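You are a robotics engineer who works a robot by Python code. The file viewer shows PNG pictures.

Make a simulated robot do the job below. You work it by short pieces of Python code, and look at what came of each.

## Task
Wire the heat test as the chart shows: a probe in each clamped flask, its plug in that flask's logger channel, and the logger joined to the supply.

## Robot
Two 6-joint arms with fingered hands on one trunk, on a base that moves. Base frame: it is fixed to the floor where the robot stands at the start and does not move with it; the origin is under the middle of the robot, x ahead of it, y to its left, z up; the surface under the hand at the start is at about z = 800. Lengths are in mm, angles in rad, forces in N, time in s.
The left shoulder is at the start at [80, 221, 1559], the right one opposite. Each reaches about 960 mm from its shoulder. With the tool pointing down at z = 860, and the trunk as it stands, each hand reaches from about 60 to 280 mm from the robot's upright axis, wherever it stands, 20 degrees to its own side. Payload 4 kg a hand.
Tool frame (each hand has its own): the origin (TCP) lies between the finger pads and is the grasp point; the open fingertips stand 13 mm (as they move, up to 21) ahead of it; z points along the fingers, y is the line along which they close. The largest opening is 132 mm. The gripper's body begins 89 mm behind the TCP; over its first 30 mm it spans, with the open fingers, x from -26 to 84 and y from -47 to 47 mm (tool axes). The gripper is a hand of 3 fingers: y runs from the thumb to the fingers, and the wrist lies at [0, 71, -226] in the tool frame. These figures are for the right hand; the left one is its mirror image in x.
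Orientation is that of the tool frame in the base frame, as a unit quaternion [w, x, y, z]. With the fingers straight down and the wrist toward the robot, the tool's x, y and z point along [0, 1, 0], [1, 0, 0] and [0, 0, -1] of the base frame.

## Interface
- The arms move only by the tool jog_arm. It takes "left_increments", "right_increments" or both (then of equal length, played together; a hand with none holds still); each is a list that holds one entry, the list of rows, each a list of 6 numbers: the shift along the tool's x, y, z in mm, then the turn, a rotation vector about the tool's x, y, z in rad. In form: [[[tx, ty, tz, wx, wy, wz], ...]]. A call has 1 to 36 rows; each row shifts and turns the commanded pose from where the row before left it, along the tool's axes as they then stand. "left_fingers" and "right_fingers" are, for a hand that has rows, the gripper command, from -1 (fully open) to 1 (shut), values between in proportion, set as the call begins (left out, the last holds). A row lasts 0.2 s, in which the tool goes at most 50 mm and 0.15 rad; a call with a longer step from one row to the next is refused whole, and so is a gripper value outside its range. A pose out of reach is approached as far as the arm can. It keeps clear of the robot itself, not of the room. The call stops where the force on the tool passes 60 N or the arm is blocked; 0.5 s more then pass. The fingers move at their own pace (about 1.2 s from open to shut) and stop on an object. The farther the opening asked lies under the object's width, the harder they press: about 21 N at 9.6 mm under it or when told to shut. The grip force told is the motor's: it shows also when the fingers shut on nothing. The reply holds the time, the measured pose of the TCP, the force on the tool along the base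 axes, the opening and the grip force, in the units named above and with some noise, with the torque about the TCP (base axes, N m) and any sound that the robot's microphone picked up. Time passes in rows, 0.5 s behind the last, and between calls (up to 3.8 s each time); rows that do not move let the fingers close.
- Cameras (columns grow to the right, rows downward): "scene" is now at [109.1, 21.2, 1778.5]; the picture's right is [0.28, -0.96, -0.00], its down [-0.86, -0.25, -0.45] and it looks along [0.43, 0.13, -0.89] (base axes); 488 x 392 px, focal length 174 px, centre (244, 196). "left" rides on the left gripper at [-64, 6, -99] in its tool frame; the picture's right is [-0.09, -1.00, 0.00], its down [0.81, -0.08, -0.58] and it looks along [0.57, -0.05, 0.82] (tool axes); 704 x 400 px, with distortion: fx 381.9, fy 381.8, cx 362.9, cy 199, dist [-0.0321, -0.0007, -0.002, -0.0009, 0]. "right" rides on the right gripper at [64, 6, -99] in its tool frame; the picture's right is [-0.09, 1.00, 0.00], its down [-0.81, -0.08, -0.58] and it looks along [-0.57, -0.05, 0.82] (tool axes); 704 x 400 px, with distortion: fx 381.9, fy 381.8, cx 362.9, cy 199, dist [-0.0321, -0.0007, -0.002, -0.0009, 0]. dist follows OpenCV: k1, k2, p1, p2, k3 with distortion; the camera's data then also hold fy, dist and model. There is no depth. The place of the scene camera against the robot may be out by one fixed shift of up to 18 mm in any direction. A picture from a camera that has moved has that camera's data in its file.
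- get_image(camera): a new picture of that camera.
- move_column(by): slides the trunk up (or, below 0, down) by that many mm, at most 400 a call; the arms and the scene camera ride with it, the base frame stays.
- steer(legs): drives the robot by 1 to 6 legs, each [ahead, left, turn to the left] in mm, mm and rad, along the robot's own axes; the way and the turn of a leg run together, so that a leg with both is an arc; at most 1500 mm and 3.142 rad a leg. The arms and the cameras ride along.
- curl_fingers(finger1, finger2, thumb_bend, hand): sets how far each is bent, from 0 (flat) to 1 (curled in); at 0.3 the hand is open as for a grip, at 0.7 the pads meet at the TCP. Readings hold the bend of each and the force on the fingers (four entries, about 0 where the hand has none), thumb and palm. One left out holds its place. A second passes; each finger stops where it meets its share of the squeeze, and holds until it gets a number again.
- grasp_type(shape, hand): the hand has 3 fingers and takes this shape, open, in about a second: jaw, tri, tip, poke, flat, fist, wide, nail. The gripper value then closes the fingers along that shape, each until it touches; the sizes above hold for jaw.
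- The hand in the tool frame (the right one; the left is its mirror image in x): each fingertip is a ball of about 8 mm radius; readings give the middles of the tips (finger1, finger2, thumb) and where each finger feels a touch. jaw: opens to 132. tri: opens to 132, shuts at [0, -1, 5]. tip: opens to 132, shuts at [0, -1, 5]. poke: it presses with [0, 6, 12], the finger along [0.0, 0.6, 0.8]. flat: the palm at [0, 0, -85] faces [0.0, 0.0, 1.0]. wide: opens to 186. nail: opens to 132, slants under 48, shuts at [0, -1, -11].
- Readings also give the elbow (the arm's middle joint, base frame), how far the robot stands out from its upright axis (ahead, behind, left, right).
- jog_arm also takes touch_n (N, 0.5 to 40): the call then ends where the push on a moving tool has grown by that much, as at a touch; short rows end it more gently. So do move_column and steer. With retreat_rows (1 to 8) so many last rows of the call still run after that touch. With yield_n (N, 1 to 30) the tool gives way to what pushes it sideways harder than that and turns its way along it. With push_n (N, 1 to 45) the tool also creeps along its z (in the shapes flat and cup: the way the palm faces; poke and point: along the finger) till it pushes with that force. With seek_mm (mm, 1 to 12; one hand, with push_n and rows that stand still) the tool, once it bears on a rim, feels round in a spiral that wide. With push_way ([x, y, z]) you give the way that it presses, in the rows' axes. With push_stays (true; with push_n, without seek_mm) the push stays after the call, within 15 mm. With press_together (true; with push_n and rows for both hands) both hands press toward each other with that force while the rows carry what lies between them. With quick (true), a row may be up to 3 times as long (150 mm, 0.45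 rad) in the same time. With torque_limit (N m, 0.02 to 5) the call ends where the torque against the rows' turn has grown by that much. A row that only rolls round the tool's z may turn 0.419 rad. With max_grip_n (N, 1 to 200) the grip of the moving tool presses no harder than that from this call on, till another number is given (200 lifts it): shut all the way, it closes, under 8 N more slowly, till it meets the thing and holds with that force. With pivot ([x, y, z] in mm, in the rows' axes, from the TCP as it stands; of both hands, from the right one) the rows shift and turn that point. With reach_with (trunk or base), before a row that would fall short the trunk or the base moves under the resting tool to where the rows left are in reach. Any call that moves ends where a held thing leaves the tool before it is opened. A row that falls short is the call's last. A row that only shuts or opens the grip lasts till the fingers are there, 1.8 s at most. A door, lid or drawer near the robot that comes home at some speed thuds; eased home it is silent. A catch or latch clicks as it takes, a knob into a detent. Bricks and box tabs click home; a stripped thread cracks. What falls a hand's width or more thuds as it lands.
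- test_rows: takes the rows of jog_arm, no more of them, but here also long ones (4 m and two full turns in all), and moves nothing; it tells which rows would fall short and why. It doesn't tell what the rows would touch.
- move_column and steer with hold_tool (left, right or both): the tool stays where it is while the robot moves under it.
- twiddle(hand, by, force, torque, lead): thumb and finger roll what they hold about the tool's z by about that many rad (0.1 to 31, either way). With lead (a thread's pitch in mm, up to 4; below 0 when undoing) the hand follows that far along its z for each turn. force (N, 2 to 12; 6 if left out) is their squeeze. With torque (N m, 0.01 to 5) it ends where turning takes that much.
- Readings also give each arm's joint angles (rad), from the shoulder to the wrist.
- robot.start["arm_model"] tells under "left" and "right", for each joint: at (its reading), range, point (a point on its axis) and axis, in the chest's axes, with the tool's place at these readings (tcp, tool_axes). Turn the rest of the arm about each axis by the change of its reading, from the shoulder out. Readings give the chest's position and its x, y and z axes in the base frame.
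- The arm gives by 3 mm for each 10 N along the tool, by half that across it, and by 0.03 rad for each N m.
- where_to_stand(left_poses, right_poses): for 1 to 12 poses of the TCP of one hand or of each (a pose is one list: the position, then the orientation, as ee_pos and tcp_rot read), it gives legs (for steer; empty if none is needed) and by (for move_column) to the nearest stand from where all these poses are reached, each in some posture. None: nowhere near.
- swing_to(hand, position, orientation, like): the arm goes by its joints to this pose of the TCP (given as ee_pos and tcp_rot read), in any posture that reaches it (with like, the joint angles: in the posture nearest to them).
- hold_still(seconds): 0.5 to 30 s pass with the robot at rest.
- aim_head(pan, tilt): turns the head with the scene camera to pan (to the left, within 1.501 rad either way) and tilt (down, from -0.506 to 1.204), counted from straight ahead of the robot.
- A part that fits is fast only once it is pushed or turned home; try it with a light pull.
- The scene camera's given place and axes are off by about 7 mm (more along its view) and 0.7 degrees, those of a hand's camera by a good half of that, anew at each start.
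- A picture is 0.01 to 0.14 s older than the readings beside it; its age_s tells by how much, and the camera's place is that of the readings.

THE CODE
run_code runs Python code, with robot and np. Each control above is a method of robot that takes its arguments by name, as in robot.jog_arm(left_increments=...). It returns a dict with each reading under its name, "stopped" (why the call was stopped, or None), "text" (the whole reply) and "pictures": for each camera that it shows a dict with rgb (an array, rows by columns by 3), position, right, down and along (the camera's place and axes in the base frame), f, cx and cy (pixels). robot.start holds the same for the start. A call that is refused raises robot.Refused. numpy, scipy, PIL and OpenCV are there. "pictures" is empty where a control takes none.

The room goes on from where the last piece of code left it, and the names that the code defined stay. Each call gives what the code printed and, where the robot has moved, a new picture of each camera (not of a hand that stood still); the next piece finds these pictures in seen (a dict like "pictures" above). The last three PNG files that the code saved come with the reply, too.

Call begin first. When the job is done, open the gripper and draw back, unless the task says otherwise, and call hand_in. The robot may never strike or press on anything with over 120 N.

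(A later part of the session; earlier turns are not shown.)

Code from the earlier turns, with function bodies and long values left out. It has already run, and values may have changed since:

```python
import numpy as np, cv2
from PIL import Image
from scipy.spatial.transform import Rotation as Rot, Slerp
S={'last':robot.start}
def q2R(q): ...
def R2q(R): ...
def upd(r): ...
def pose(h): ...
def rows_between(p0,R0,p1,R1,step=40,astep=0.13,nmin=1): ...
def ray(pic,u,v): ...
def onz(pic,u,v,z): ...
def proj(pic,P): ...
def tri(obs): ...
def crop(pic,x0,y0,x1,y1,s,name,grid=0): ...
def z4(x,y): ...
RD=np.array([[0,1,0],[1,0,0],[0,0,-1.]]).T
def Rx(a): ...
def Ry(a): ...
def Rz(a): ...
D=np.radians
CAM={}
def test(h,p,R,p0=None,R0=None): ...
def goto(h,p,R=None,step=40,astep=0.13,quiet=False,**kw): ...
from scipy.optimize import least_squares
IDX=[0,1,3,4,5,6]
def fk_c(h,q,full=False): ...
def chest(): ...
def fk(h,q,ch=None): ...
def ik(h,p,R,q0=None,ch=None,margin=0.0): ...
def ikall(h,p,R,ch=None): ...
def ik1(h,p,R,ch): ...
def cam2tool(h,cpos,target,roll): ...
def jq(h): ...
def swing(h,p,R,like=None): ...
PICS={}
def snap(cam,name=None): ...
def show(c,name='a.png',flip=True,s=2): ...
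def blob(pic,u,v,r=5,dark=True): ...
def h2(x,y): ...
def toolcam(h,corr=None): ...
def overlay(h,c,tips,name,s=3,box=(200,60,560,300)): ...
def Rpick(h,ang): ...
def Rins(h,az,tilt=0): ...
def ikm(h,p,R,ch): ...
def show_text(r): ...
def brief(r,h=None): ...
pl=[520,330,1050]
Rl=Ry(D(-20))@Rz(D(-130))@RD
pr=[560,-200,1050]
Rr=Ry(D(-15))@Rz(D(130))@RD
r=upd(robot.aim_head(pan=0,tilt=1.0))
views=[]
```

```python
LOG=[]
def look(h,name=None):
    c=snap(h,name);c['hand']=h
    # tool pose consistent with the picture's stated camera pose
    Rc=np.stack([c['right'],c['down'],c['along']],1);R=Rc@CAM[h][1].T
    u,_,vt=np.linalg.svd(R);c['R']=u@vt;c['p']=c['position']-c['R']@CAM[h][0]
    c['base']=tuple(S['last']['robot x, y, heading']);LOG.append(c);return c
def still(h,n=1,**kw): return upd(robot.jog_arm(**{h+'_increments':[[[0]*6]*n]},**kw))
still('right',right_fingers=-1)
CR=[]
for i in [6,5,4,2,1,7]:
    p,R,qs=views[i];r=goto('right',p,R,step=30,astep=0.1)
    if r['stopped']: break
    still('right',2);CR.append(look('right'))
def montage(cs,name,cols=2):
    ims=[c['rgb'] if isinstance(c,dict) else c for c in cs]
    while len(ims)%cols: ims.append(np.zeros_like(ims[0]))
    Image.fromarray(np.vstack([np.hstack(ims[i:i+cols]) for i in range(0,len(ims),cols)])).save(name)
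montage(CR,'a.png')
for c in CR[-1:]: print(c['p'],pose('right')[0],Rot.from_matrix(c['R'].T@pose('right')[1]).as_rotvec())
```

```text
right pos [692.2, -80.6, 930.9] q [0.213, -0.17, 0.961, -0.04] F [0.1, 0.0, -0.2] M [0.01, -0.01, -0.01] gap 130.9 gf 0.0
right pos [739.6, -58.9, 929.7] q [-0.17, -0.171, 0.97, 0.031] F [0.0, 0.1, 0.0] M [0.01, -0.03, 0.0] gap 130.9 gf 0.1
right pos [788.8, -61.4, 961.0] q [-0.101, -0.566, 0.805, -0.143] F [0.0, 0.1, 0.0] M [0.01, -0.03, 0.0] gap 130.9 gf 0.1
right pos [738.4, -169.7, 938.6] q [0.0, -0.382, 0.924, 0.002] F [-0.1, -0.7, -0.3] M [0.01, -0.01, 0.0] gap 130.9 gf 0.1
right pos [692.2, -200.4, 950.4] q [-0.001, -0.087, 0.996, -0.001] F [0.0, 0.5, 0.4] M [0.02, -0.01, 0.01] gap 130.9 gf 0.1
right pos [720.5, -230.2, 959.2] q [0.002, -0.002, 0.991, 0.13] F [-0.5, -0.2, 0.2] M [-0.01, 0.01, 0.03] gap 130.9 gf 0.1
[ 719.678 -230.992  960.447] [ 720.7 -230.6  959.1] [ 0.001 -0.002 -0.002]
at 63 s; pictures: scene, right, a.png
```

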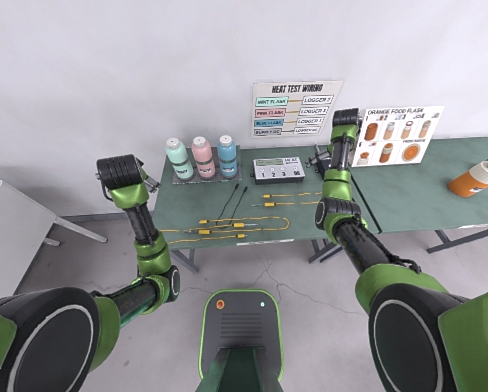

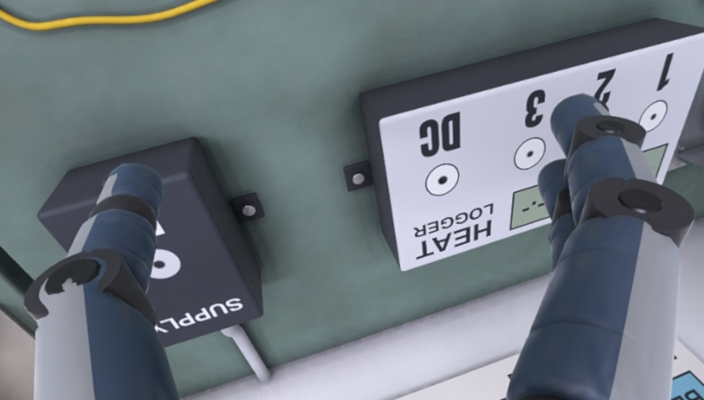

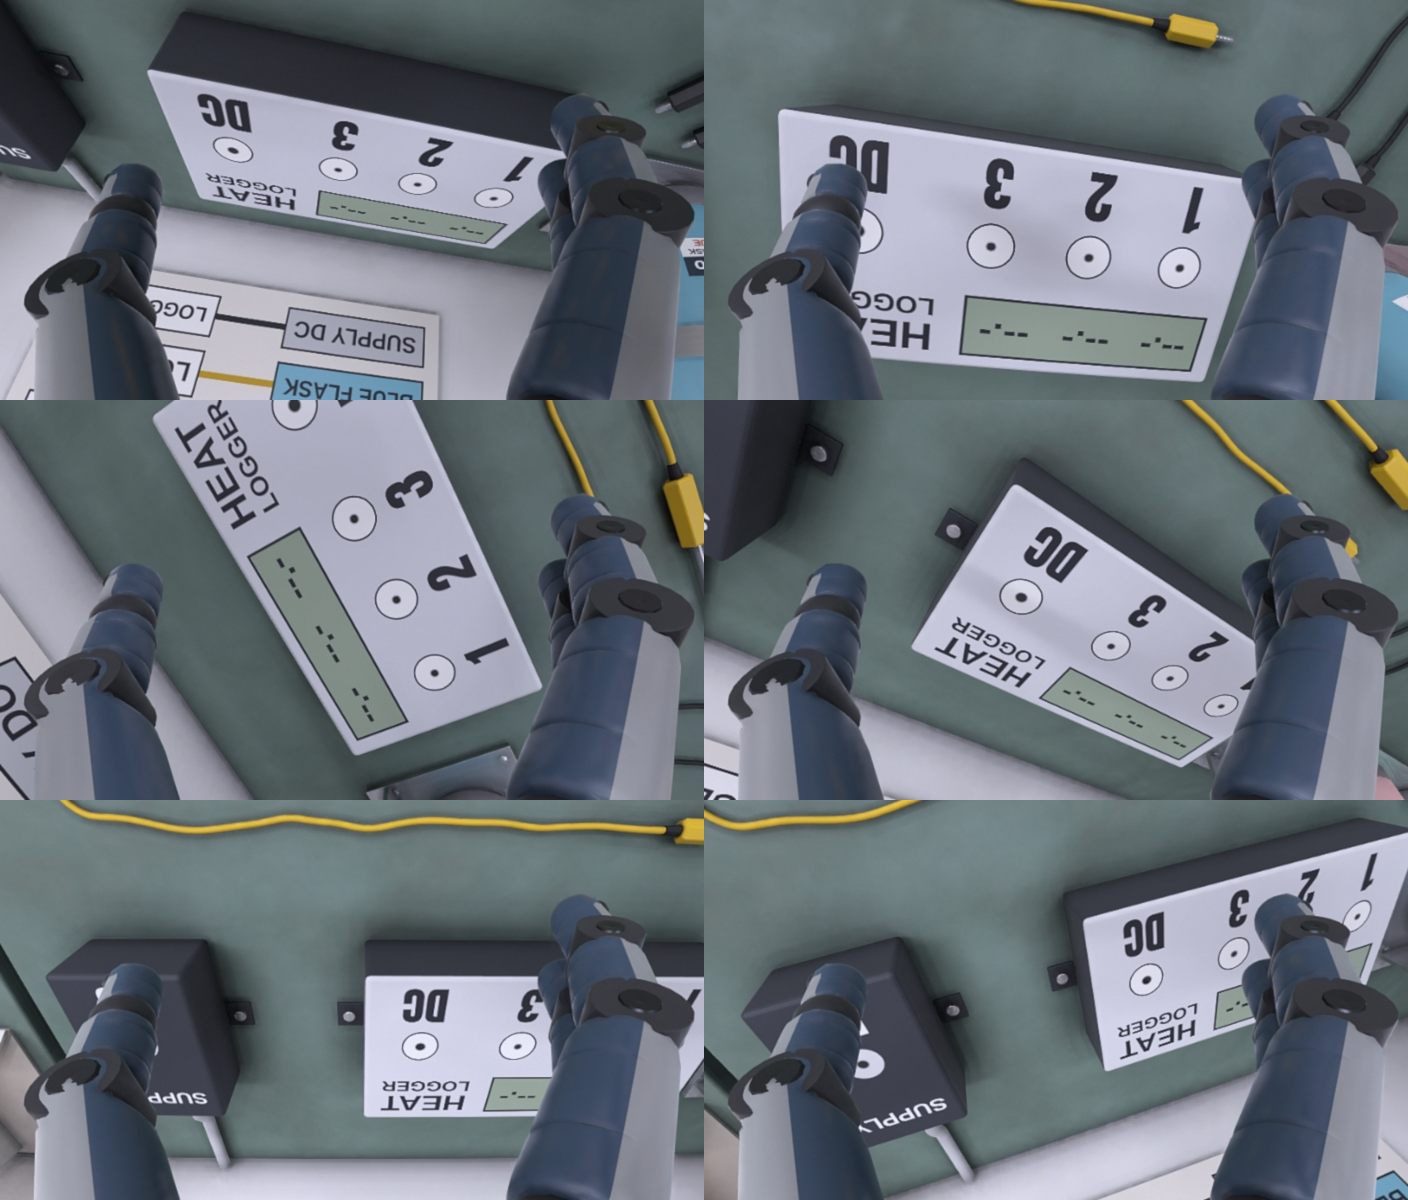

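```python
CORR={'left':np.zeros(6),'right':np.zeros(6)}
KD=dict(f=381.9,fy=381.8,cx=362.9,cy=199.,dist=np.array([-0.0321,-0.0007,-0.002,-0.0009,0]))
def mkcam(h,p,R,corr=None):
    corr=CORR[h] if corr is None else corr
    t,Rc=CAM[h];Rc=R@Rot.from_rotvec(corr[3:]).as_matrix()@Rc
    return dict(position=p+R@(t+corr[:3]),right=Rc[:,0],down=Rc[:,1],along=Rc[:,2],**KD)
def cc(c):
    d=mkcam(c['hand'],c['p'],c['R']);d['rgb']=c['rgb'];return d
def tcam(h): return mkcam(h,np.zeros(3),np.eye(3))
obs=[{'DC':(233,150),'3':(338,169),'2':(417,184),'1':(494,198)},
{'3':(287,246),'2':(385,258),'1':(476,268)},
{'3':(354,119),'2':(396,200),'1':(435,273)},
{'DC':(317,197),'3':(407,246),'2':(466,278),'1':(517,306)},
{'DC':(420,247),'3':(518,247)},
{'DC':(443,180),'3':(530,154),'1':(654,117),'S':(160,264)}]
OB=[(i,n,blob(CR[i],*uv,r=6 if n!='S' else 4)) for i,o in enumerate(obs) for n,uv in o.items()]
def BA(h,cs,OB,P0,tipobs=(),tipw=0.3):
    names=list(P0)
    def f(x):
        corr=x[:6]*np.r_[1,1,1,.01,.01,.01];P=x[6:6+3*len(names)].reshape(-1,3);dv=x[6+3*len(names):].reshape(-1,6)
        cams=[mkcam(h,c['p']+d[:3]*0.6,Rot.from_rotvec(d[3:]*0.0015).as_matrix()@c['R'],corr) for c,d in zip(cs,dv)]
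        res=[(proj(cams[i],P[names.index(n)])-uv)/0.3 for i,n,uv in OB]
        tc=mkcam(h,np.zeros(3),np.eye(3),corr)
        res+=[(proj(tc,t)-uv)*tipw for t,uv in tipobs]
        res+=[dv.ravel(),x[:3]/4,x[3:6]/0.7]
        return np.concatenate(res)
    x0=np.r_[np.zeros(6),np.array([P0[n] for n in names],float).ravel(),np.zeros(6*len(cs))]
    s=least_squares(f,x0);cov=np.linalg.pinv(s.jac.T@s.jac)
    print('cost',s.cost,'corr',s.x[:6],'sd',np.sqrt(np.diag(cov))[:6]);print('dv',s.x[6+3*len(names):].reshape(-1,6).round(1))
    return s.x[:6]*np.r_[1,1,1,.01,.01,.01],dict(zip(names,s.x[6:6+3*len(names)].reshape(-1,3)))
P0={'DC':[809,-151,845],'3':[804,-80,845],'2':[800,-24,845],'1':[797,30,845]}
OBs=[o for o in OB if o[1]!='S']
corr,P=BA('right',CR,OBs,P0);print(P)
tipsR=[[11.7,20.8,5],[-11.7,20.8,4.6],[0,-22.3,4]]
print([proj(mkcam('right',np.zeros(3),np.eye(3),corr),t)-proj(toolcam('right'),t) for t in tipsR])
```

```text
cost 7.163954349746788 corr [ 0.806  6.105 -4.507 -0.201 -0.477  0.015] sd [1.077 1.038 1.44  0.32  0.393 0.359]
dv [[-0.2  0.  -0.6  0.1  0.2 -0.1]
 [ 0.9 -0.3 -0.3 -0.2 -0.1 -0.1]
 [ 0.1  0.2  0.8  0.2 -0.  -0. ]
 [-1.3  0.5  0.2  0.3  0.3  0.5]
 [ 0.5 -1.5 -0.1 -0.4 -0.1 -0.5]
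 [-0.   1.1  0.1  0.  -0.   0.2]]
{'DC': array([ 805.668, -143.373,  853.742]), '3': array([800.117, -73.728, 854.004]), '2': array([795.91 , -19.113, 854.089]), '1': array([791.68 ,  35.37 , 854.245])}
[array([-22.353,  -4.341]), array([-20.153,  -6.18 ]), array([-16.286,  -5.538])]
at 63 s; pictures: none, as the robot has not moved
```

```python
t0=[[11.4,20.8,4.7],[-11.6,20.8,4.8],[-0.3,-22.5,4.3]]
TIPR=[(t,proj(toolcam('right'),t)+np.array(d)) for t,d in zip(t0,[(-13,-6),(-11.5,-8),(-8.5,-9)])]
corr,P=BA('right',CR,OBs,P0,TIPR,0.6);print(P)
CORR['right']=corr
print([proj(tcam('right'),t)-uv for t,uv in TIPR])
# supply socket
a=PICS['log2'];a['hand']='right'
def fixpic(c,h):
    c['hand']=h;Rc=np.stack([c['right'],c['down'],c['along']],1);R=Rc@CAM[h][1].T
    u,_,vt=np.linalg.svd(R);c['R']=u@vt;c['p']=c['position']-c['R']@CAM[h][0];return c
fixpic(a,'right')
print('S',tri([(cc(a),*blob(a,31,260,3)),(cc(CR[5]),*blob(CR[5],160,264,4))]))
for n,uv in {'DC':(250,236),'3':(335,226),'2':(405,218),'1':(476,210)}.items(): print(n,proj(cc(a),P[n])-blob(a,*uv))
for n,uv in [('tip1',(1155,185)),('back1',(1215,90)),('tip2',(1254,229)),('back2',(1322,142))]: print(n,onz(cc(a),*h2(*uv),810))
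```

```text
cost 13.952384815383825 corr [ 0.688  3.066 -4.881 -0.599 -0.559 -0.165] sd [0.766 0.513 0.977 0.287 0.351 0.34 ]
dv [[-0.4  0.6 -1.1  0.4  0.4 -0.1]
 [ 1.2  0.9  0.3  0.1 -0.3  0.3]
 [-0.8 -1.2  0.8 -0.1  0.2  0. ]
 [-1.8 -0.1 -0.2  0.2  0.4  0.4]
 [ 0.7 -1.4 -0.1 -0.4 -0.1 -0.6]
 [ 1.   1.3  0.4 -0.1 -0.4 -0.2]]
{'DC': array([ 807.289, -144.876,  853.348]), '3': array([801.715, -74.873, 853.694]), '2': array([797.474, -20.033, 853.89 ]), '1': array([793.181,  34.729, 854.183])}
[array([-1.502, -0.264]), array([-1.684,  0.063]), array([-0.441,  1.73 ])]
S (array([ 823.6, -347. ,  850.6]), [0.4, 0.4])
DC [0.075 0.76 ]
3 [0.128 0.827]
2 [0.131 0.893]
1 [0.119 0.965]
tip1 [721.142 114.051 810.   ]
back1 [687.419 126.723 810.   ]
tip2 [741.729 158.398 810.   ]
back2 [708.364 172.75  810.   ]
at 63 s; pictures: none, as the robot has not moved
```

```python
SOCK={k:v.copy() for k,v in P.items()};SOCK['S']=np.array([823.6,-347,851])
def chk(h,p,R,d=(0,0,0)):
    c,C=chest();return [q[IDX].round(2).tolist() for q in ikm(h,p,R,(c+np.array(d),C))]
for d in [(0,0,0),(0,0,60),(80,0,100),(60,100,60),(120,100,120)]:
    print(d)
    for z in (812,900):
        print('  R',z,chk('right',[698,123,z],Rpick('right',D(-21)),d)[:1],' L',chk('left',[698,123,z],Rpick('left',D(-21)),d)[:1])
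    print('  DC',chk('right',[807,-145,875],Rins('right',0),d)[:1],chk('right',[823,-347,875],Rins('right',D(-20)),d)[:1], chk('left',[807,-145,875],Rins('left',D(-45)),d)[:1])
```

```text
(0, 0, 0)
  R 812 []  L [[-0.51, 0.83, 0.63, -0.69, -1.58, -1.39]]
  R 900 []  L [[-0.51, 0.79, 0.95, -0.71, -1.8, -1.57]]
  DC [[0.3, 0.35, 0.95, 1.74, -1.02, -0.31]] [[0.51, 0.6, 0.54, 1.91, -0.94, -0.54]] []
(0, 0, 60)
  R 812 []  L []
  R 900 [[-0.41, 0.95, 0.47, -0.51, -1.91, -0.85]]  L [[-0.51, 0.8, 0.76, -0.69, -1.66, -1.46]]
  DC [[0.3, 0.52, 0.47, 1.91, -1.1, -0.66]] [] []
(80, 0, 100)
  R 812 [[-0.46, 0.72, 0.53, -0.46, -1.78, -0.72]]  L [[-0.58, 0.61, 0.73, -0.68, -1.53, -1.26]]
  R 900 []  L [[-0.58, 0.54, 1.11, -0.69, -1.77, -1.46]]
  DC [[0.36, 0.28, 0.72, 1.86, -1.14, -0.63]] [] []
(60, 100, 60)
  R 812 [[-0.29, 0.56, 0.93, -0.57, -1.91, -0.99]]  L []
  R 900 []  L [[-0.69, 0.84, 0.69, -0.67, -1.75, -1.29]]
  DC [[0.54, 0.43, 0.63, 1.74, -1.28, -0.53]] [] []
(120, 100, 120)
  R 812 [[-0.32, 0.4, 1.02, -0.54, -1.86, -0.92]]  L []
  R 900 []  L [[-0.76, 0.66, 0.83, -0.65, -1.76, -1.22]]
  DC [[0.62, 0.49, 0.29, 1.76, -1.39, -0.81]] [] []
at 63 s; pictures: none, as the robot has not moved
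```

```python
sc=snap('scene');crop(sc,130,200,400,392,4,'a.png',20)
for n,uv,z in [('base front z250',(240,290),250),('base front z350',(240,290),350),('leg L',(197,270),0),('leg R',(311,261),0),('edge',(240,245),803)]: print(n,onz(sc,*uv,z))
for d in [(80,0,60),(80,50,70),(100,50,90)]:
    print(d)
    for z in (812,860,900):
        print('  R',z,chk('right',[698,123,z],Rpick('right',D(-21)),d)[:1],chk('right',[720,168,z],Rpick('right',D(-23)),d)[:1])
```

```text
base front z250 [250.608 175.346 250.   ]
base front z350 [243.581 173.292 350.   ]
leg L [416.594 544.09    0.   ]
leg R [ 488.818 -430.023    0.   ]
edge [387.042 166.118 803.   ]
(80, 0, 60)
  R 812 [[-0.46, 0.64, 0.8, -0.49, -1.95, -0.81]] []
  R 860 [] [[-0.51, 0.8, 0.65, -0.45, -1.99, -0.73]]
  R 900 [] []
(80, 50, 70)
  R 812 [[-0.38, 0.56, 0.9, -0.53, -1.93, -0.89]] [[-0.43, 0.77, 0.53, -0.46, -1.83, -0.73]]
  R 860 [] [[-0.43, 0.69, 0.81, -0.5, -2.01, -0.84]]
  R 900 [] []
(100, 50, 90)
  R 812 [[-0.4, 0.5, 0.94, -0.52, -1.92, -0.87]] [[-0.45, 0.7, 0.6, -0.45, -1.83, -0.72]]
  R 860 [] [[-0.45, 0.63, 0.87, -0.49, -2.01, -0.82]]
  R 900 [] []
at 63 s; pictures: a.png
```

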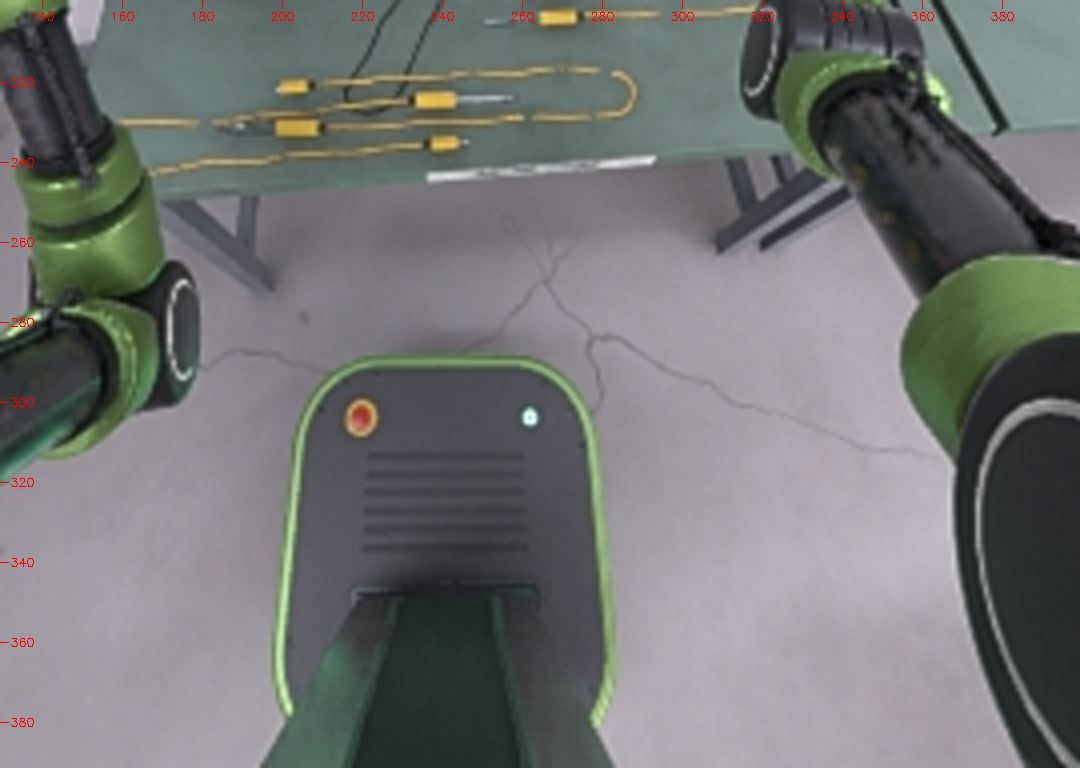

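```python
def chs(h,p,R,st):
    return [q[IDX].round(2).tolist() for q in ikm(h,p,R,(np.array(st,float),np.eye(3)))][:1]
for st in [(100,-50,1340),(100,-120,1340),(100,-50,1390),(100,-300,1340)]:
    print(st)
    for z in (812,900):
        print('  L',z,chs('left',[698,123,z],Rpick('left',D(-21)),st),chs('left',[720,168,z],Rpick('left',D(-23)),st))
    print('  ins',chs('left',[807,-145,875],Rins('left',D(-25)),st),chs('left',[807,-145,875],Rins('left',D(0)),st),chs('left',[823,-347,875],Rins('left',D(-25)),st))
```

```text
(100, -50, 1340)
  L 812 [[-0.22, 0.36, 1.42, -0.69, -1.64, -1.81]] [[-0.13, 0.39, 1.37, -0.67, -1.55, -1.9]]
  L 900 [[-0.22, 0.41, 1.6, -0.72, -1.82, -1.97]] [[-0.13, 0.44, 1.55, -0.68, -1.73, -2.05]]
  ins [[-0.33, 0.35, 0.96, 1.82, -0.84, -0.36]] [[-0.54, 0.31, 1.0, 2.58, -0.29, -1.02]] []
(100, -120, 1340)
  L 812 [[-0.09, 0.33, 1.46, -0.67, -1.57, -1.93]] [[0.0, 0.38, 1.39, -0.64, -1.47, -2.01]]
  L 900 [[-0.09, 0.38, 1.64, -0.68, -1.75, -2.07]] [[0.0, 0.43, 1.57, -0.63, -1.66, -2.15]]
  ins [[-0.19, 0.28, 1.05, 1.74, -0.97, -0.29]] [[-0.41, 0.21, 1.15, 2.17, -0.35, -0.63]] []
(100, -50, 1390)
  L 812 [[-0.22, 0.36, 1.28, -0.69, -1.53, -1.72]] [[-0.13, 0.39, 1.22, -0.67, -1.44, -1.81]]
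  L 900 [[-0.22, 0.38, 1.5, -0.7, -1.72, -1.88]] [[-0.13, 0.41, 1.46, -0.67, -1.63, -1.97]]
  ins [[-0.33, 0.46, 0.6, 2.01, -0.92, -0.65]] [[-0.54, 0.42, 0.68, 2.81, -0.49, -1.27]] []
(100, -300, 1340)
  L 812 [[0.27, 0.38, 1.39, -0.56, -1.35, -2.2]] [[0.34, 0.47, 1.24, -0.52, -1.25, -2.26]]
  L 900 [[0.27, 0.43, 1.58, -0.55, -1.55, -2.32]] [[0.34, 0.51, 1.44, -0.5, -1.45, -2.38]]
  ins [[0.2, 0.29, 1.04, 1.63, -1.34, -0.24]] [[0.01, 0.1, 1.29, 1.77, -0.73, -0.26]] [[-0.23, 0.35, 0.94, 1.78, -0.94, -0.34]]
at 63 s; pictures: none, as the robot has not moved
```

```python
c,_=chest()
swing('right',c*[1,1,0]+[500,-330,1080],Ry(D(-25))@Rz(D(140))@RD,[0,0.3,0,2.2,-0.6,-1.7,-2.5])
r=upd(robot.steer(legs=[[0,-450,0],[55,0,0]]));brief(r);print(r['robot x, y, heading'],r['chest position'],r['stands out'])
```

```text
Traceback (most recent call last):
  File "code29", line 3, in <module>
    swing('right',c*[1,1,0]+[500,-330,1080],Ry(D(-25))@Rz(D(140))@RD,[0,0.3,0,2.2,-0.6,-1.7,-2.5])
    ~~~~~^^^^^^^^^^^^^^^^^^^^^^^^^^^^^^^^^^^^^^^^^^^^^^^^^^^^^^^^^^^^^^^^^^^^^^^^^^^^^^^^^^^^^^^^^
  File "code7", line 4, in swing
    r=upd(robot.swing_to(hand=h,position=[float(x) for x in p],orientation=R2q(R),**kw));brief(r,h);print(r[h+'_joint angles']);return r
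          ~~~~~~~~~~~~~~^^^^^^^^^^^^^^^^^^^^^^^^^^^^^^^^^^^^^^^^^^^^^^^^^^^^^^^^^^^^^^^
Refused: it found no way there; nothing moved
at 63 s; pictures: scene
```

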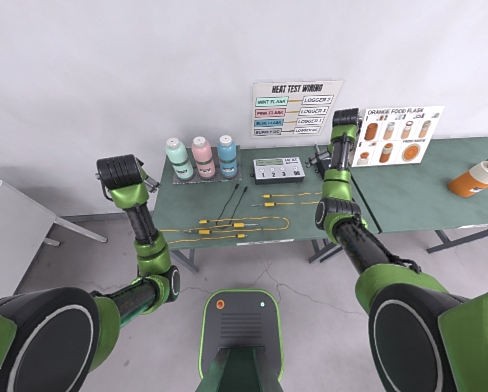

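```python
c,_=chest()
for p,R in [([540,-180,1080],Ry(D(-25))@Rz(D(140))@RD),([560,-180,1060],Ry(D(-35))@Rz(D(120))@RD),([560,-180,1060],Ry(D(-50))@Rz(D(90))@RD),([560,-150,1060],Rins('right',0))]:
    print(chk('right',p,R))
```

```text
[[0.22, 0.16, 2.51, -0.24, -1.62, -2.7]]
[[0.16, 0.06, 2.47, -0.45, -1.48, -2.27], [0.16, 0.06, 2.47, 2.69, 1.48, 0.87]]
[[0.14, -0.03, 2.49, -0.59, -1.53, -1.65], [0.14, -0.03, 2.49, 2.55, 1.53, 1.49]]
[[0.6, -0.28, 2.23, 1.47, -1.32, 0.39], [0.6, -0.28, 2.23, -1.68, 1.32, -2.75]]
at 63 s; pictures: none, as the robot has not moved
```

```python
r=goto('right',[580,-180,1060],Ry(D(-50))@Rz(D(90))@RD);print(jq('right'))
if np.linalg.norm(pose('right')[0]-[580,-180,1060])<10:
    r=upd(robot.steer(legs=[[0,-450,0],[55,0,0]]));brief(r);print(r['robot x, y, heading'],r['chest position'],r['stands out'])
```

```text
right pos [579.9, -178.9, 1061.6] q [0.422, 0.001, 0.907, -0.002] F [-0.1, 0.2, -0.4] M [0.0, 0.03, 0.02] gap 130.9 gf 0.1
[ 0.124  0.016  0.     2.449 -0.604 -1.539 -1.646]
left pos [613.0, 27.4, 1050.3] q [-0.059, 0.925, -0.336, 0.164] F [0.2, 0.0, -0.3] M [-0.03, 0.01, -0.05] gap 25.6 gf 0.0
right pos [630.7, -630.4, 1063.8] q [0.421, 0.001, 0.907, 0.0] F [0.2, 0.4, 0.0] M [0.02, -0.01, 0.01] gap 130.9 gf 0.0
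[99.1, -298.8, 0.002] [95.7, -301.7, 1338.4] [561.0, 290.0, 389.0, 414.0]
at 70 s; pictures: scene, right, left
```

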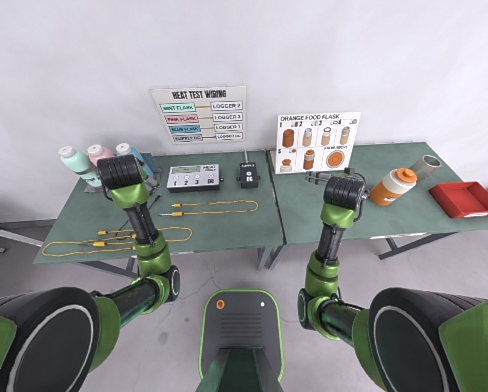

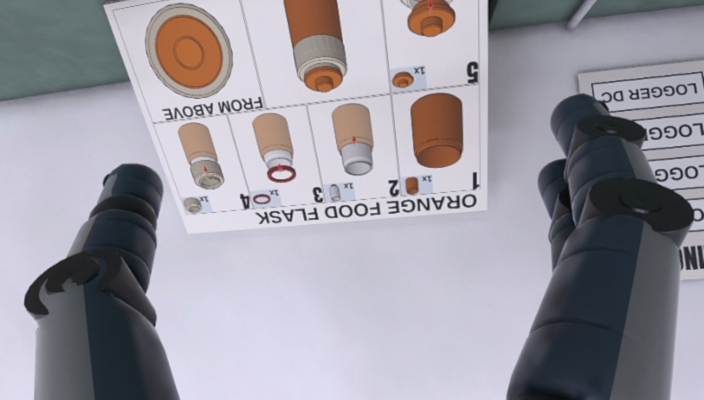

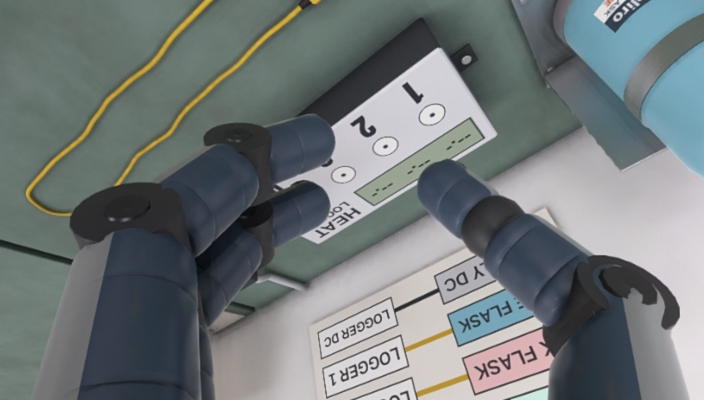

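```python
still('left',left_fingers=-1)
CL=[]
for p,yaw,tx,ty in [([690,-20,940],-110,0,-25),([750,0,940],-135,0,0),([790,-10,950],-160,0,0),([740,-60,930],-110,0,20),([790,-100,960],-160,-20,0),([720,-200,950],-110,0,0),([730,-280,950],-110,10,-5)]:
    R=Rx(D(-tx))@Ry(D(ty))@Rz(D(yaw))@RD
    q,e=ik('left',p,R,margin=0.03);print(p,q.round(2),round(e,1))
    if e>2: continue
    r=goto('left',p,R,step=30,astep=0.1)
    if r['stopped']: break
    still('left',2);CL.append(look('left'))
montage(CL,'a.png')
```

```text
[690, -20, 940] [-0.01  0.16  0.    2.   -0.66 -1.48 -1.93] 0.0
left pos [690.2, -20.1, 940.1] q [-0.037, 0.961, -0.171, 0.213] F [0.0, -0.5, -0.7] M [-0.01, 0.07, 0.03] gap 131.2 gf 0.0
[750, 0, 940] [ 0.06  0.5   0.    1.59 -0.44 -1.53 -2.53] 0.0
left pos [749.4, -1.4, 938.5] q [0.003, 0.924, -0.383, -0.001] F [0.9, -0.3, 0.6] M [0.02, -0.01, 0.0] gap 131.2 gf 0.1
[790, -10, 950] [ 0.09  0.57  0.    1.5  -0.17 -1.39 -2.91] 0.0
left pos [789.6, -8.9, 950.0] q [0.002, 0.819, -0.574, -0.002] F [0.7, 0.2, -0.5] M [0.04, -0.01, -0.01] gap 131.2 gf 0.1
[740, -60, 930] [-0.07  0.75  0.    1.09 -0.68 -1.89 -2.17] 0.0
left pos [740.7, -60.8, 931.0] q [0.03, 0.97, -0.171, -0.168] F [-0.6, 0.8, 0.0] M [-0.01, 0.0, -0.01] gap 131.2 gf 0.1
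[790, -100, 960] [-0.21  0.59  0.    1.43 -0.63 -1.41 -2.8 ] 0.0
left pos [790.3, -99.7, 960.1] q [-0.143, 0.806, -0.565, -0.103] F [-0.6, 0.1, 0.3] M [-0.02, 0.01, -0.02] gap 131.2 gf 0.1
[720, -200, 950] [-0.34  0.58  0.    1.49 -0.76 -1.94 -1.91] 0.0
left pos [719.7, -200.7, 950.8] q [0.0, 0.985, -0.171, -0.001] F [0.3, 0.5, -0.1] M [0.01, 0.04, -0.02] gap 131.2 gf 0.0
[730, -280, 950] [-0.41  0.6   0.    1.46 -0.61 -1.91 -1.7 ] 0.0
left pos [729.3, -278.7, 948.1] q [0.077, 0.981, -0.169, 0.059] F [0.6, -0.1, 0.0] M [-0.01, -0.01, 0.0] gap 131.2 gf 0.1
at 89 s; pictures: scene, left, a.png
```

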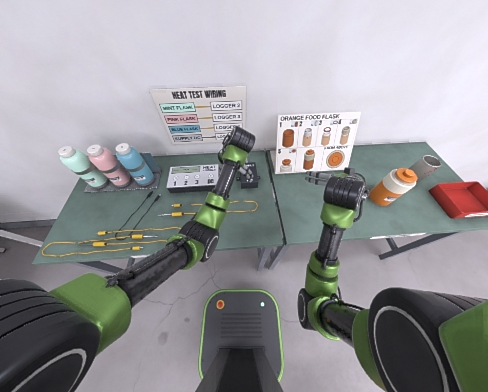

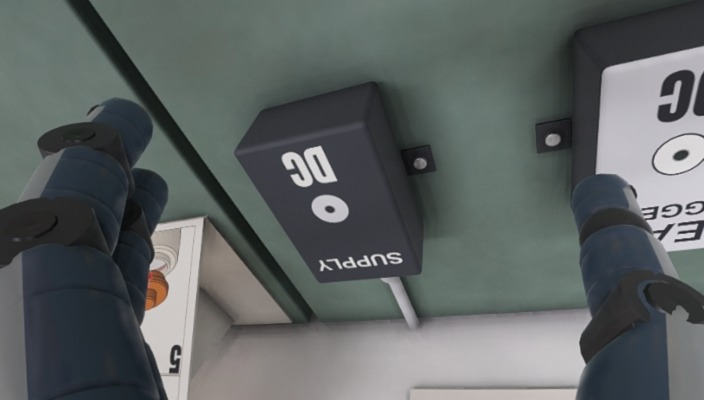

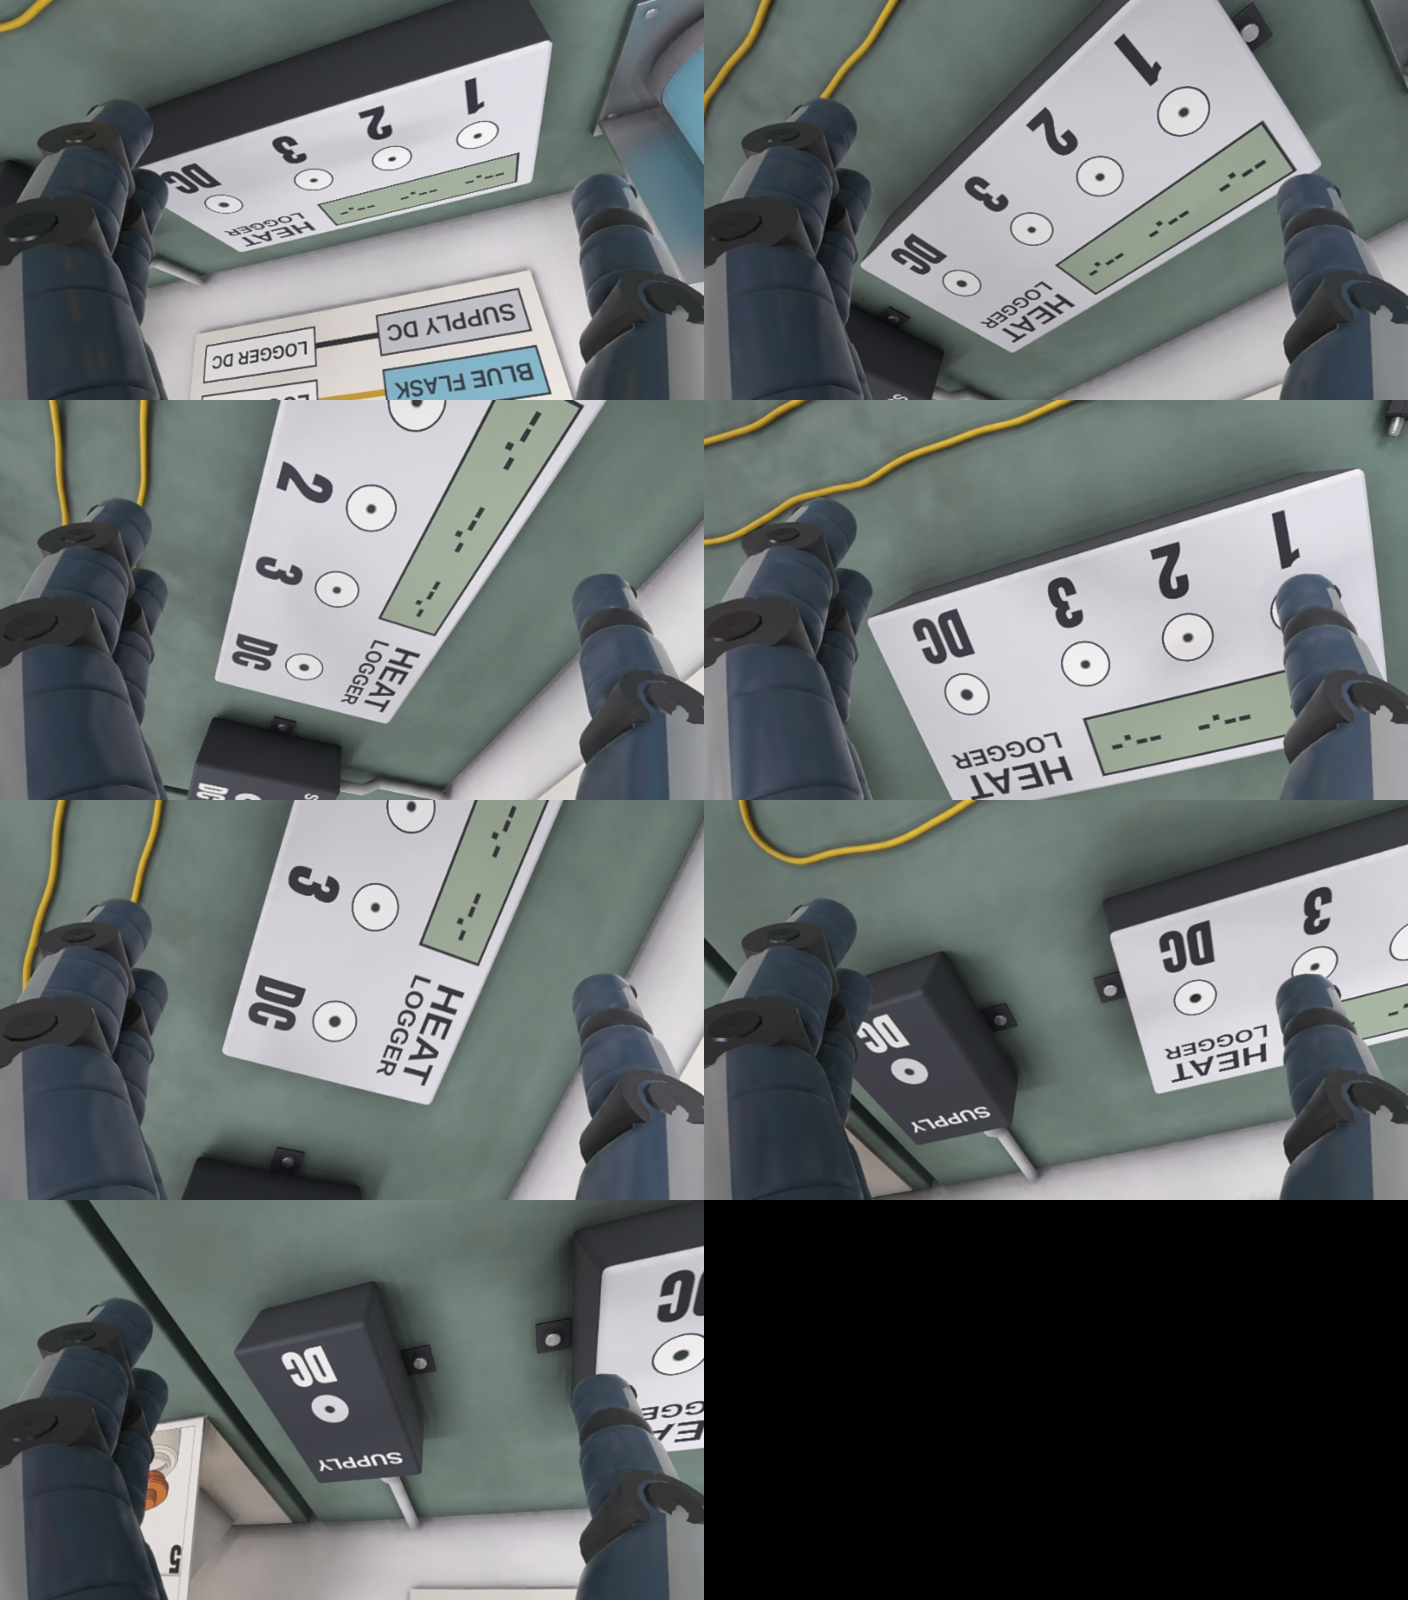

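```python
obs=[{'DC':(224,204),'3':(313,180),'2':(392,159),'1':(477,135)},
{'DC':(258,283),'3':(328,229),'2':(396,177),'1':(479,112)},
{'DC':(304,267),'3':(337,190),'2':(371,109)},
{'DC':(263,295),'3':(381,264),'2':(484,238)},
{'DC':(335,221),'3':(375,107)},
{'DC':(491,198),'3':(611,167),'S':(205,272)},
{'DC':(681,155),'S':(330,209)}]
OBL=[(i,n,blob(CL[i],*uv,r=6 if n!='S' else 6)) for i,o in enumerate(obs) for n,uv in o.items()]
t0=[[-11.7,20.8,5.4],[11.2,20.8,4.7],[0.6,-21.5,3.9]]
TIPL=[(t,proj(toolcam('left'),t)+np.array(d)) for t,d in zip(t0,[(4.5,1),(3.5,1),(6,-2)])]
corr,PL=BA('left',CL,OBL,SOCK);print(PL)
corr,PL=BA('left',CL,OBL,SOCK,TIPL,0.6);print(PL);CORR['left']=corr
print([proj(tcam('left'),t)-uv for t,uv in TIPL])
for k in ['fl1','fl2','cab1','cab2']: fixpic(PICS[k],'left')
a,b=cc(PICS['fl1']),cc(PICS['fl2'])
LID={}
for n,p1,p2 in [('blue',(210,316),(273,294)),('pink',(360,292),(424,292)),('mint',(510,267),(552,289))]:
    LID[n],e=tri([(a,*blob(a,*p1)),(b,*blob(b,*p2))]);print(n,LID[n],e)
a,b=cc(PICS['cab1']),cc(PICS['cab2'])
for n,p1,p2 in [('plugB tip',(275,174),(508,194)),('probeC tip',(1009,281),(1213,300)),('blk1 tip',(349,705),(518,713)),('blk2 tip',(439,739),(603,745)),('screw',(431,773),(586,781))]:
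    print(n,tri([(a,*h2(*p1)),(b,*h2(*p2))]))
```

```text
cost 6.600787827036539 corr [ 0.245  2.925  3.928  0.189  0.183 -0.15 ] sd [1.17  1.038 1.136 0.312 0.483 0.297]
dv [[ 0.4 -0.6  0.9 -0.3 -0.3 -0.1]
 [-0.6  0.3 -0.1 -0.1  0.1  0. ]
 [ 0.2  1.1 -0.9  0.5 -0.   0.2]
 [-0.7 -0.2 -0.3  0.2  0.2 -0.5]
 [ 0.  -0.7 -0.1 -0.2 -0.   0.2]
 [ 1.3 -0.   1.1 -0.  -0.6 -0.1]
 [-0.7  0.1 -0.6  0.   0.3  0.1]]
{'DC': array([ 805.363, -145.09 ,  854.792]), '3': array([800.388, -75.29 , 854.743]), '2': array([796.444, -20.534, 854.734]), '1': array([792.504,  34.243, 854.734]), 'S': array([ 821.906, -346.078,  852.418])}
cost 11.876547017184091 corr [ 1.455  1.548  2.294 -0.003 -0.137  0.106] sd [0.762 0.489 0.816 0.298 0.437 0.247]
dv [[ 1.4 -1.2  0.9 -0.4 -0.5  0. ]
 [-0.7  0.3  0.1 -0.1  0.1  0.2]
 [ 0.3  1.7 -0.8  0.5 -0.   0.3]
 [-1.2 -0.8  0.   0.1  0.2 -0.9]
 [-0.1  0.4 -0.2  0.1  0.   0.1]
 [ 1.2 -0.3  0.9 -0.  -0.5 -0.2]
 [-0.9 -0.2 -0.9 -0.2  0.4  0.2]]
{'DC': array([ 806.043, -144.989,  856.071]), '3': array([801.264, -75.276, 855.984]), '2': array([797.474, -20.532, 855.975]), '1': array([793.64 ,  34.341, 856.059]), 'S': array([ 821.646, -345.321,  854.182])}
[array([-0.022, -0.937]), array([0.579, 0.433]), array([1.072, 3.003])]
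blue [ 814.7  217.8 1041.7] [0.3, 0.3]
pink [ 807.5  335.1 1040.9] [0.2, 0.2]
mint [ 799.8  452.9 1040.3] [0.1, 0.1]
plugB tip (array([446.1, 118.2, 808.1]), [1.1, 1.1])
probeC tip (array([463.2, 406.9, 807.7]), [1.1, 1.1])
blk1 tip (array([718.8, 115. , 810.6]), [1.0, 1.0])
blk2 tip (array([739.5, 160.8, 810.7]), [1.1, 1.1])
screw (array([777.8, 150.8, 803.4]), [0.3, 0.3])
at 89 s; pictures: none, as the robot has not moved
```

```python
print(chk('left',[800,-145,980],Rins('left',D(-10))))
for roll in (150,180,210):
  for cp in ([600,-480,1040],[640,-480,1040]):
    p,R=cam2tool('right',cp,[600,-80,930],D(roll));print(roll,p,chk('right',p,R))
r=goto('left',[730,-200,990],None)
r=goto('left',[800,-145,980],Rins('left',D(-10)),astep=0.1);print(jq('left'))
```

```text
[[0.11, 0.1, 1.6, 1.48, -0.98, 0.16], [0.11, 0.1, 1.6, -1.66, 0.98, -2.98]]
150 [ 602.434 -366.561 1005.402] [[0.02, -0.09, 2.26, 0.84, -1.05, 2.98]]
150 [ 631.13  -366.839 1005.546] [[0.05, 0.03, 2.13, 0.96, -1.13, 2.9]]
180 [ 600.467 -366.767 1004.653] [[-0.02, 0.12, 2.2, 0.55, -1.47, -2.76], [-0.02, 0.12, 2.19, -2.59, 1.47, 0.38]]
180 [ 629.194 -367.238 1004.796] [[-0.0, 0.22, 2.06, 0.64, -1.49, -2.85], [-0.0, 0.22, 2.06, -2.5, 1.48, 0.29]]
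210 [ 598.376 -366.685 1004.951] [[-0.03, 0.3, 2.0, 0.49, -1.84, -2.41], [-0.03, 0.3, 1.99, -2.65, 1.84, 0.73]]
210 [ 627.104 -367.365 1005.095] [[-0.03, 0.4, 1.84, 0.53, -1.83, -2.51], [-0.03, 0.4, 1.84, -2.61, 1.83, 0.63]]
left pos [731.2, -201.0, 990.8] q [0.079, 0.981, -0.17, 0.059] F [0.2, -0.1, 0.1] M [-0.02, -0.02, 0.02] gap 131.2 gf 0.1
left pos [778.7, -162.1, 981.6] q [0.597, -0.385, 0.699, -0.085] F [-0.6, -0.3, 1.0] M [0.02, -0.04, -0.01] gap 131.2 gf 0.0
left hand out of reach, approached as far as the arm can: row 23 (row 23: joint 6 at its end (1 is at the shoulder); short by 2.0 mm and 0.052 rad)
[-0.288  0.014  0.     1.78  -1.066 -0.119 -2.99 ]
at 95 s; pictures: scene, left
```

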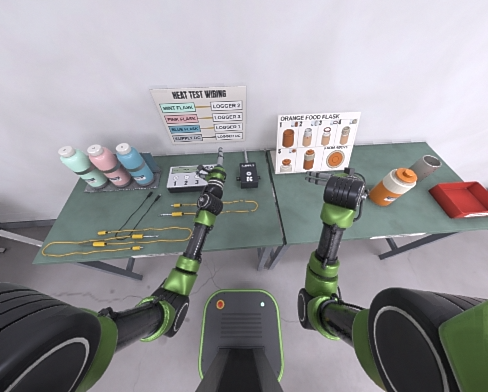

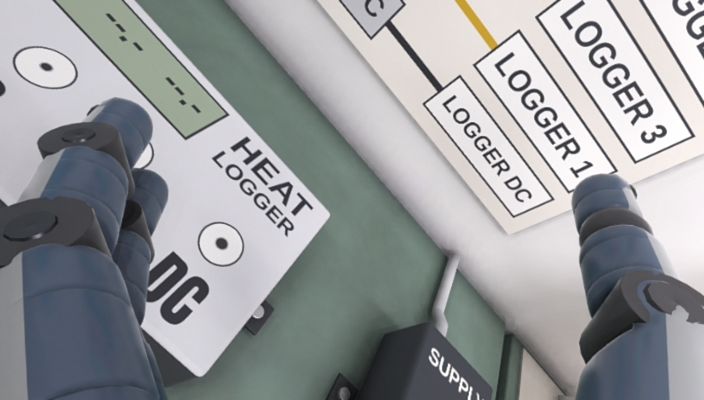

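```python
def plan(h,p1,R1,q1=None,n=None,via=None):
    p0,R0=pose(h);q0=jq(h);p1=np.array(p1,float)
    if q1 is None: q1,e=ik(h,p1,R1)
    q1=np.array(q1,float)
    if len(q1)==6: q1=np.insert(q1,2,0)
    q1,e=ik(h,p1,R1,q1)
    assert e<2,('no ik',q1,e)
    N=n or int(max(np.abs(q1-q0).max()/0.09,np.linalg.norm(p1-p0)/30,3))
    Rs=[fk(h,q0+(q1-q0)*t)[1] for t in np.linspace(0,1,N+1)]
    e0=Rot.from_matrix(R0@Rs[0].T).as_rotvec()
    path=[];q=q0;worst=0
    for i,t in enumerate(np.linspace(0,1,N+1)):
        R=Rot.from_rotvec(e0*(1-t)).as_matrix()@Rs[i];u,_,vt=np.linalg.svd(R);R=u@vt
        p=p0+(p1-p0)*t+(np.array(via)*np.sin(np.pi*t) if via is not None else 0)
        q,e=ik(h,p,R,q0+(q1-q0)*t);worst=max(worst,e);path.append((p,R,q))
    rows=[]
    for (pa,Ra,_),(pb,Rb,_) in zip(path[:-1],path[1:]): rows+=rows_between(pa,Ra,pb,Rb,45,0.14)
    return rows,path,worst
def run_rows(h,rows,quiet=False,**kw):
    for i in range(0,len(rows),36):
        r=upd(robot.jog_arm(**{h+'_increments':[rows[i:i+36]]},**kw))
        if r['stopped'] or 'out of reach' in r['text']: break
    if not quiet: brief(r,h);print(jq(h))
    return r
swing('left',[780,-145,990],Rins('left',D(-10)),[0.11,0.1,0,1.6,1.48,-0.98,0.16])
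p,R=cam2tool('right',[600,-520,1040],[600,-80,950],D(190))
rows,path,w=plan('right',p,R,[-0.02,0.12,2.2,0.55,-1.47,-2.76]);print(len(rows),w)
if w<3: run_rows('right',rows)
c=look('right','wrist');show(c,'a.png',True)
```

```text
left pos [780.9, -146.1, 989.3] q [0.705, 0.062, 0.704, -0.06] F [-0.3, -1.1, -0.8] M [-0.03, -0.01, 0.01] gap 131.2 gf 0.1
[0.113, 0.042, 0.0, 1.712, 1.45, -0.997, 0.216]
13 0.0023736803552802978
right pos [598.1, -405.3, 1011.7] q [0.224, -0.652, 0.66, 0.299] F [-0.1, 0.1, -0.8] M [-0.03, 0.0, 0.0] gap 130.9 gf 0.0
[ 0.106  0.169  0.     2.159  0.649 -1.627 -2.676]
at 102 s; pictures: scene, right, left, a.png
```

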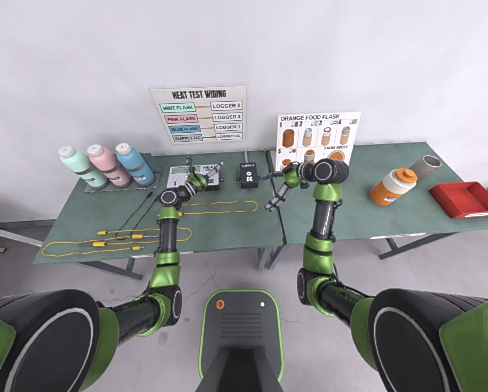

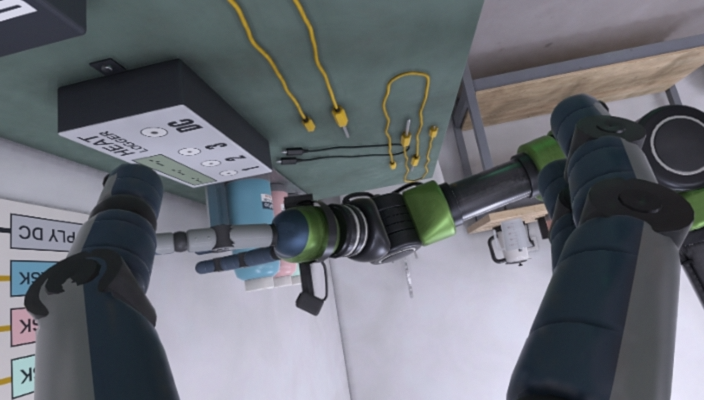

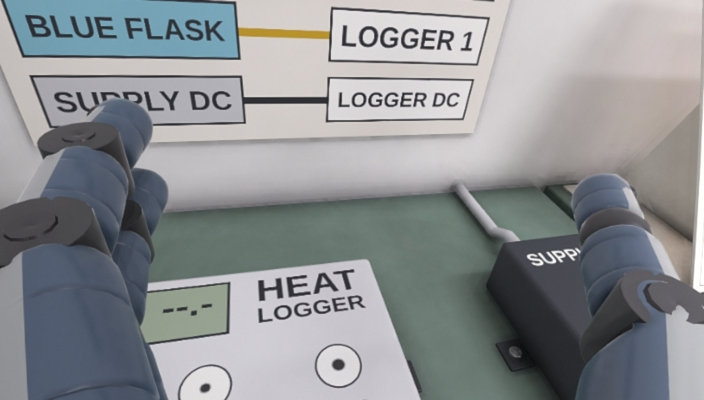

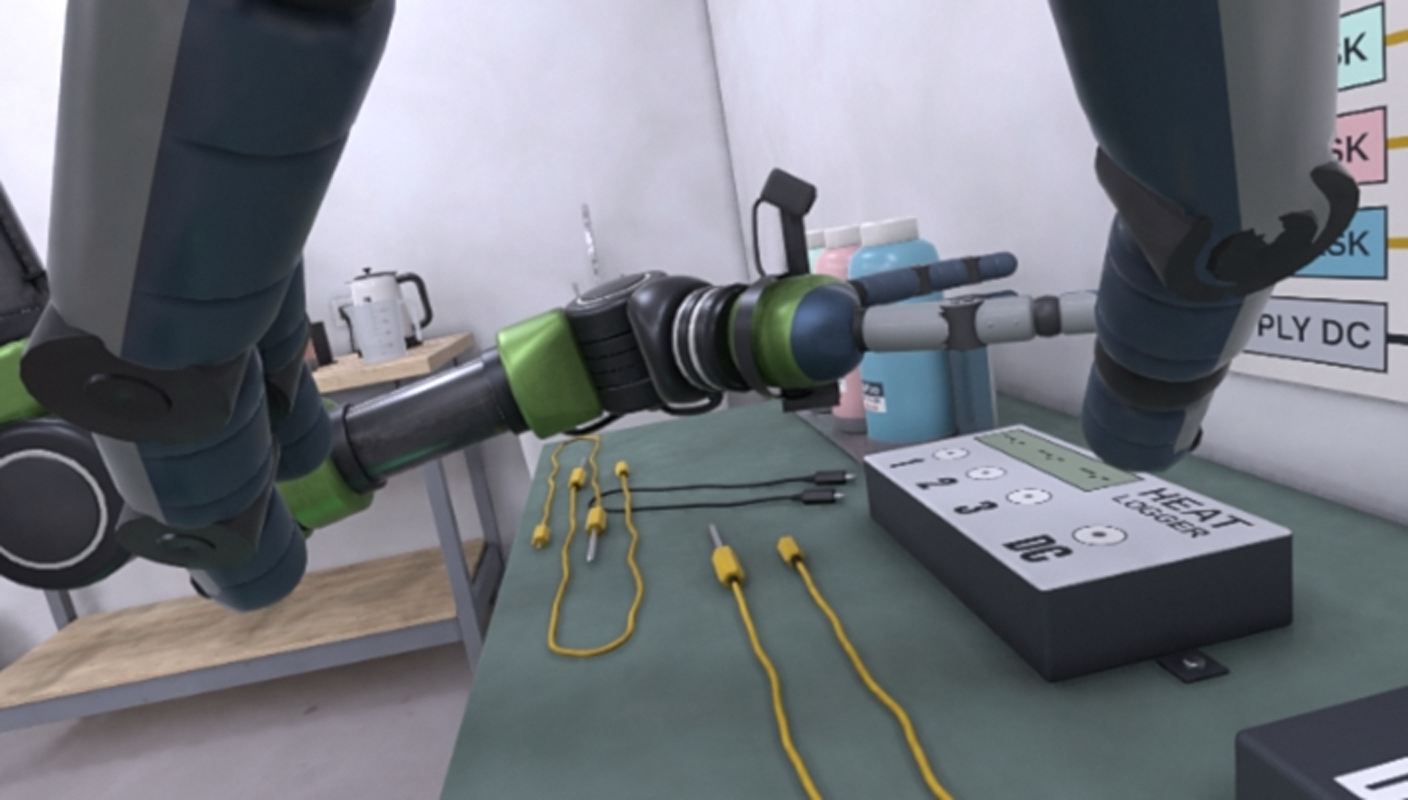

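```python
def fing(gap): return float(np.clip(1-gap/66.,-1,1))
swing('left',[690,40,960],Rpick('left',D(-21)),[0.1,0.45,0,1.6,-0.55,-1.6,-2.3])
goto('left',[685,125,900],Rpick('left',D(-21)),left_fingers=fing(60));still('left',2)
c=look('left','b1');show(c,'a.png',False)
```

```text
left pos [689.2, 39.3, 959.6] q [0.0, 0.983, -0.182, 0.002] F [-0.5, 0.2, 0.7] M [-0.01, -0.02, 0.0] gap 131.2 gf 0.1
[0.113, 0.435, 0.0, 1.773, -0.623, -1.787, -2.316]
left pos [686.8, 124.9, 900.3] q [0.001, 0.983, -0.183, 0.0] F [-0.3, 0.2, -0.3] M [0.0, -0.01, 0.0] gap 65.2 gf 9.8
at 107 s; pictures: scene, left, a.png
```

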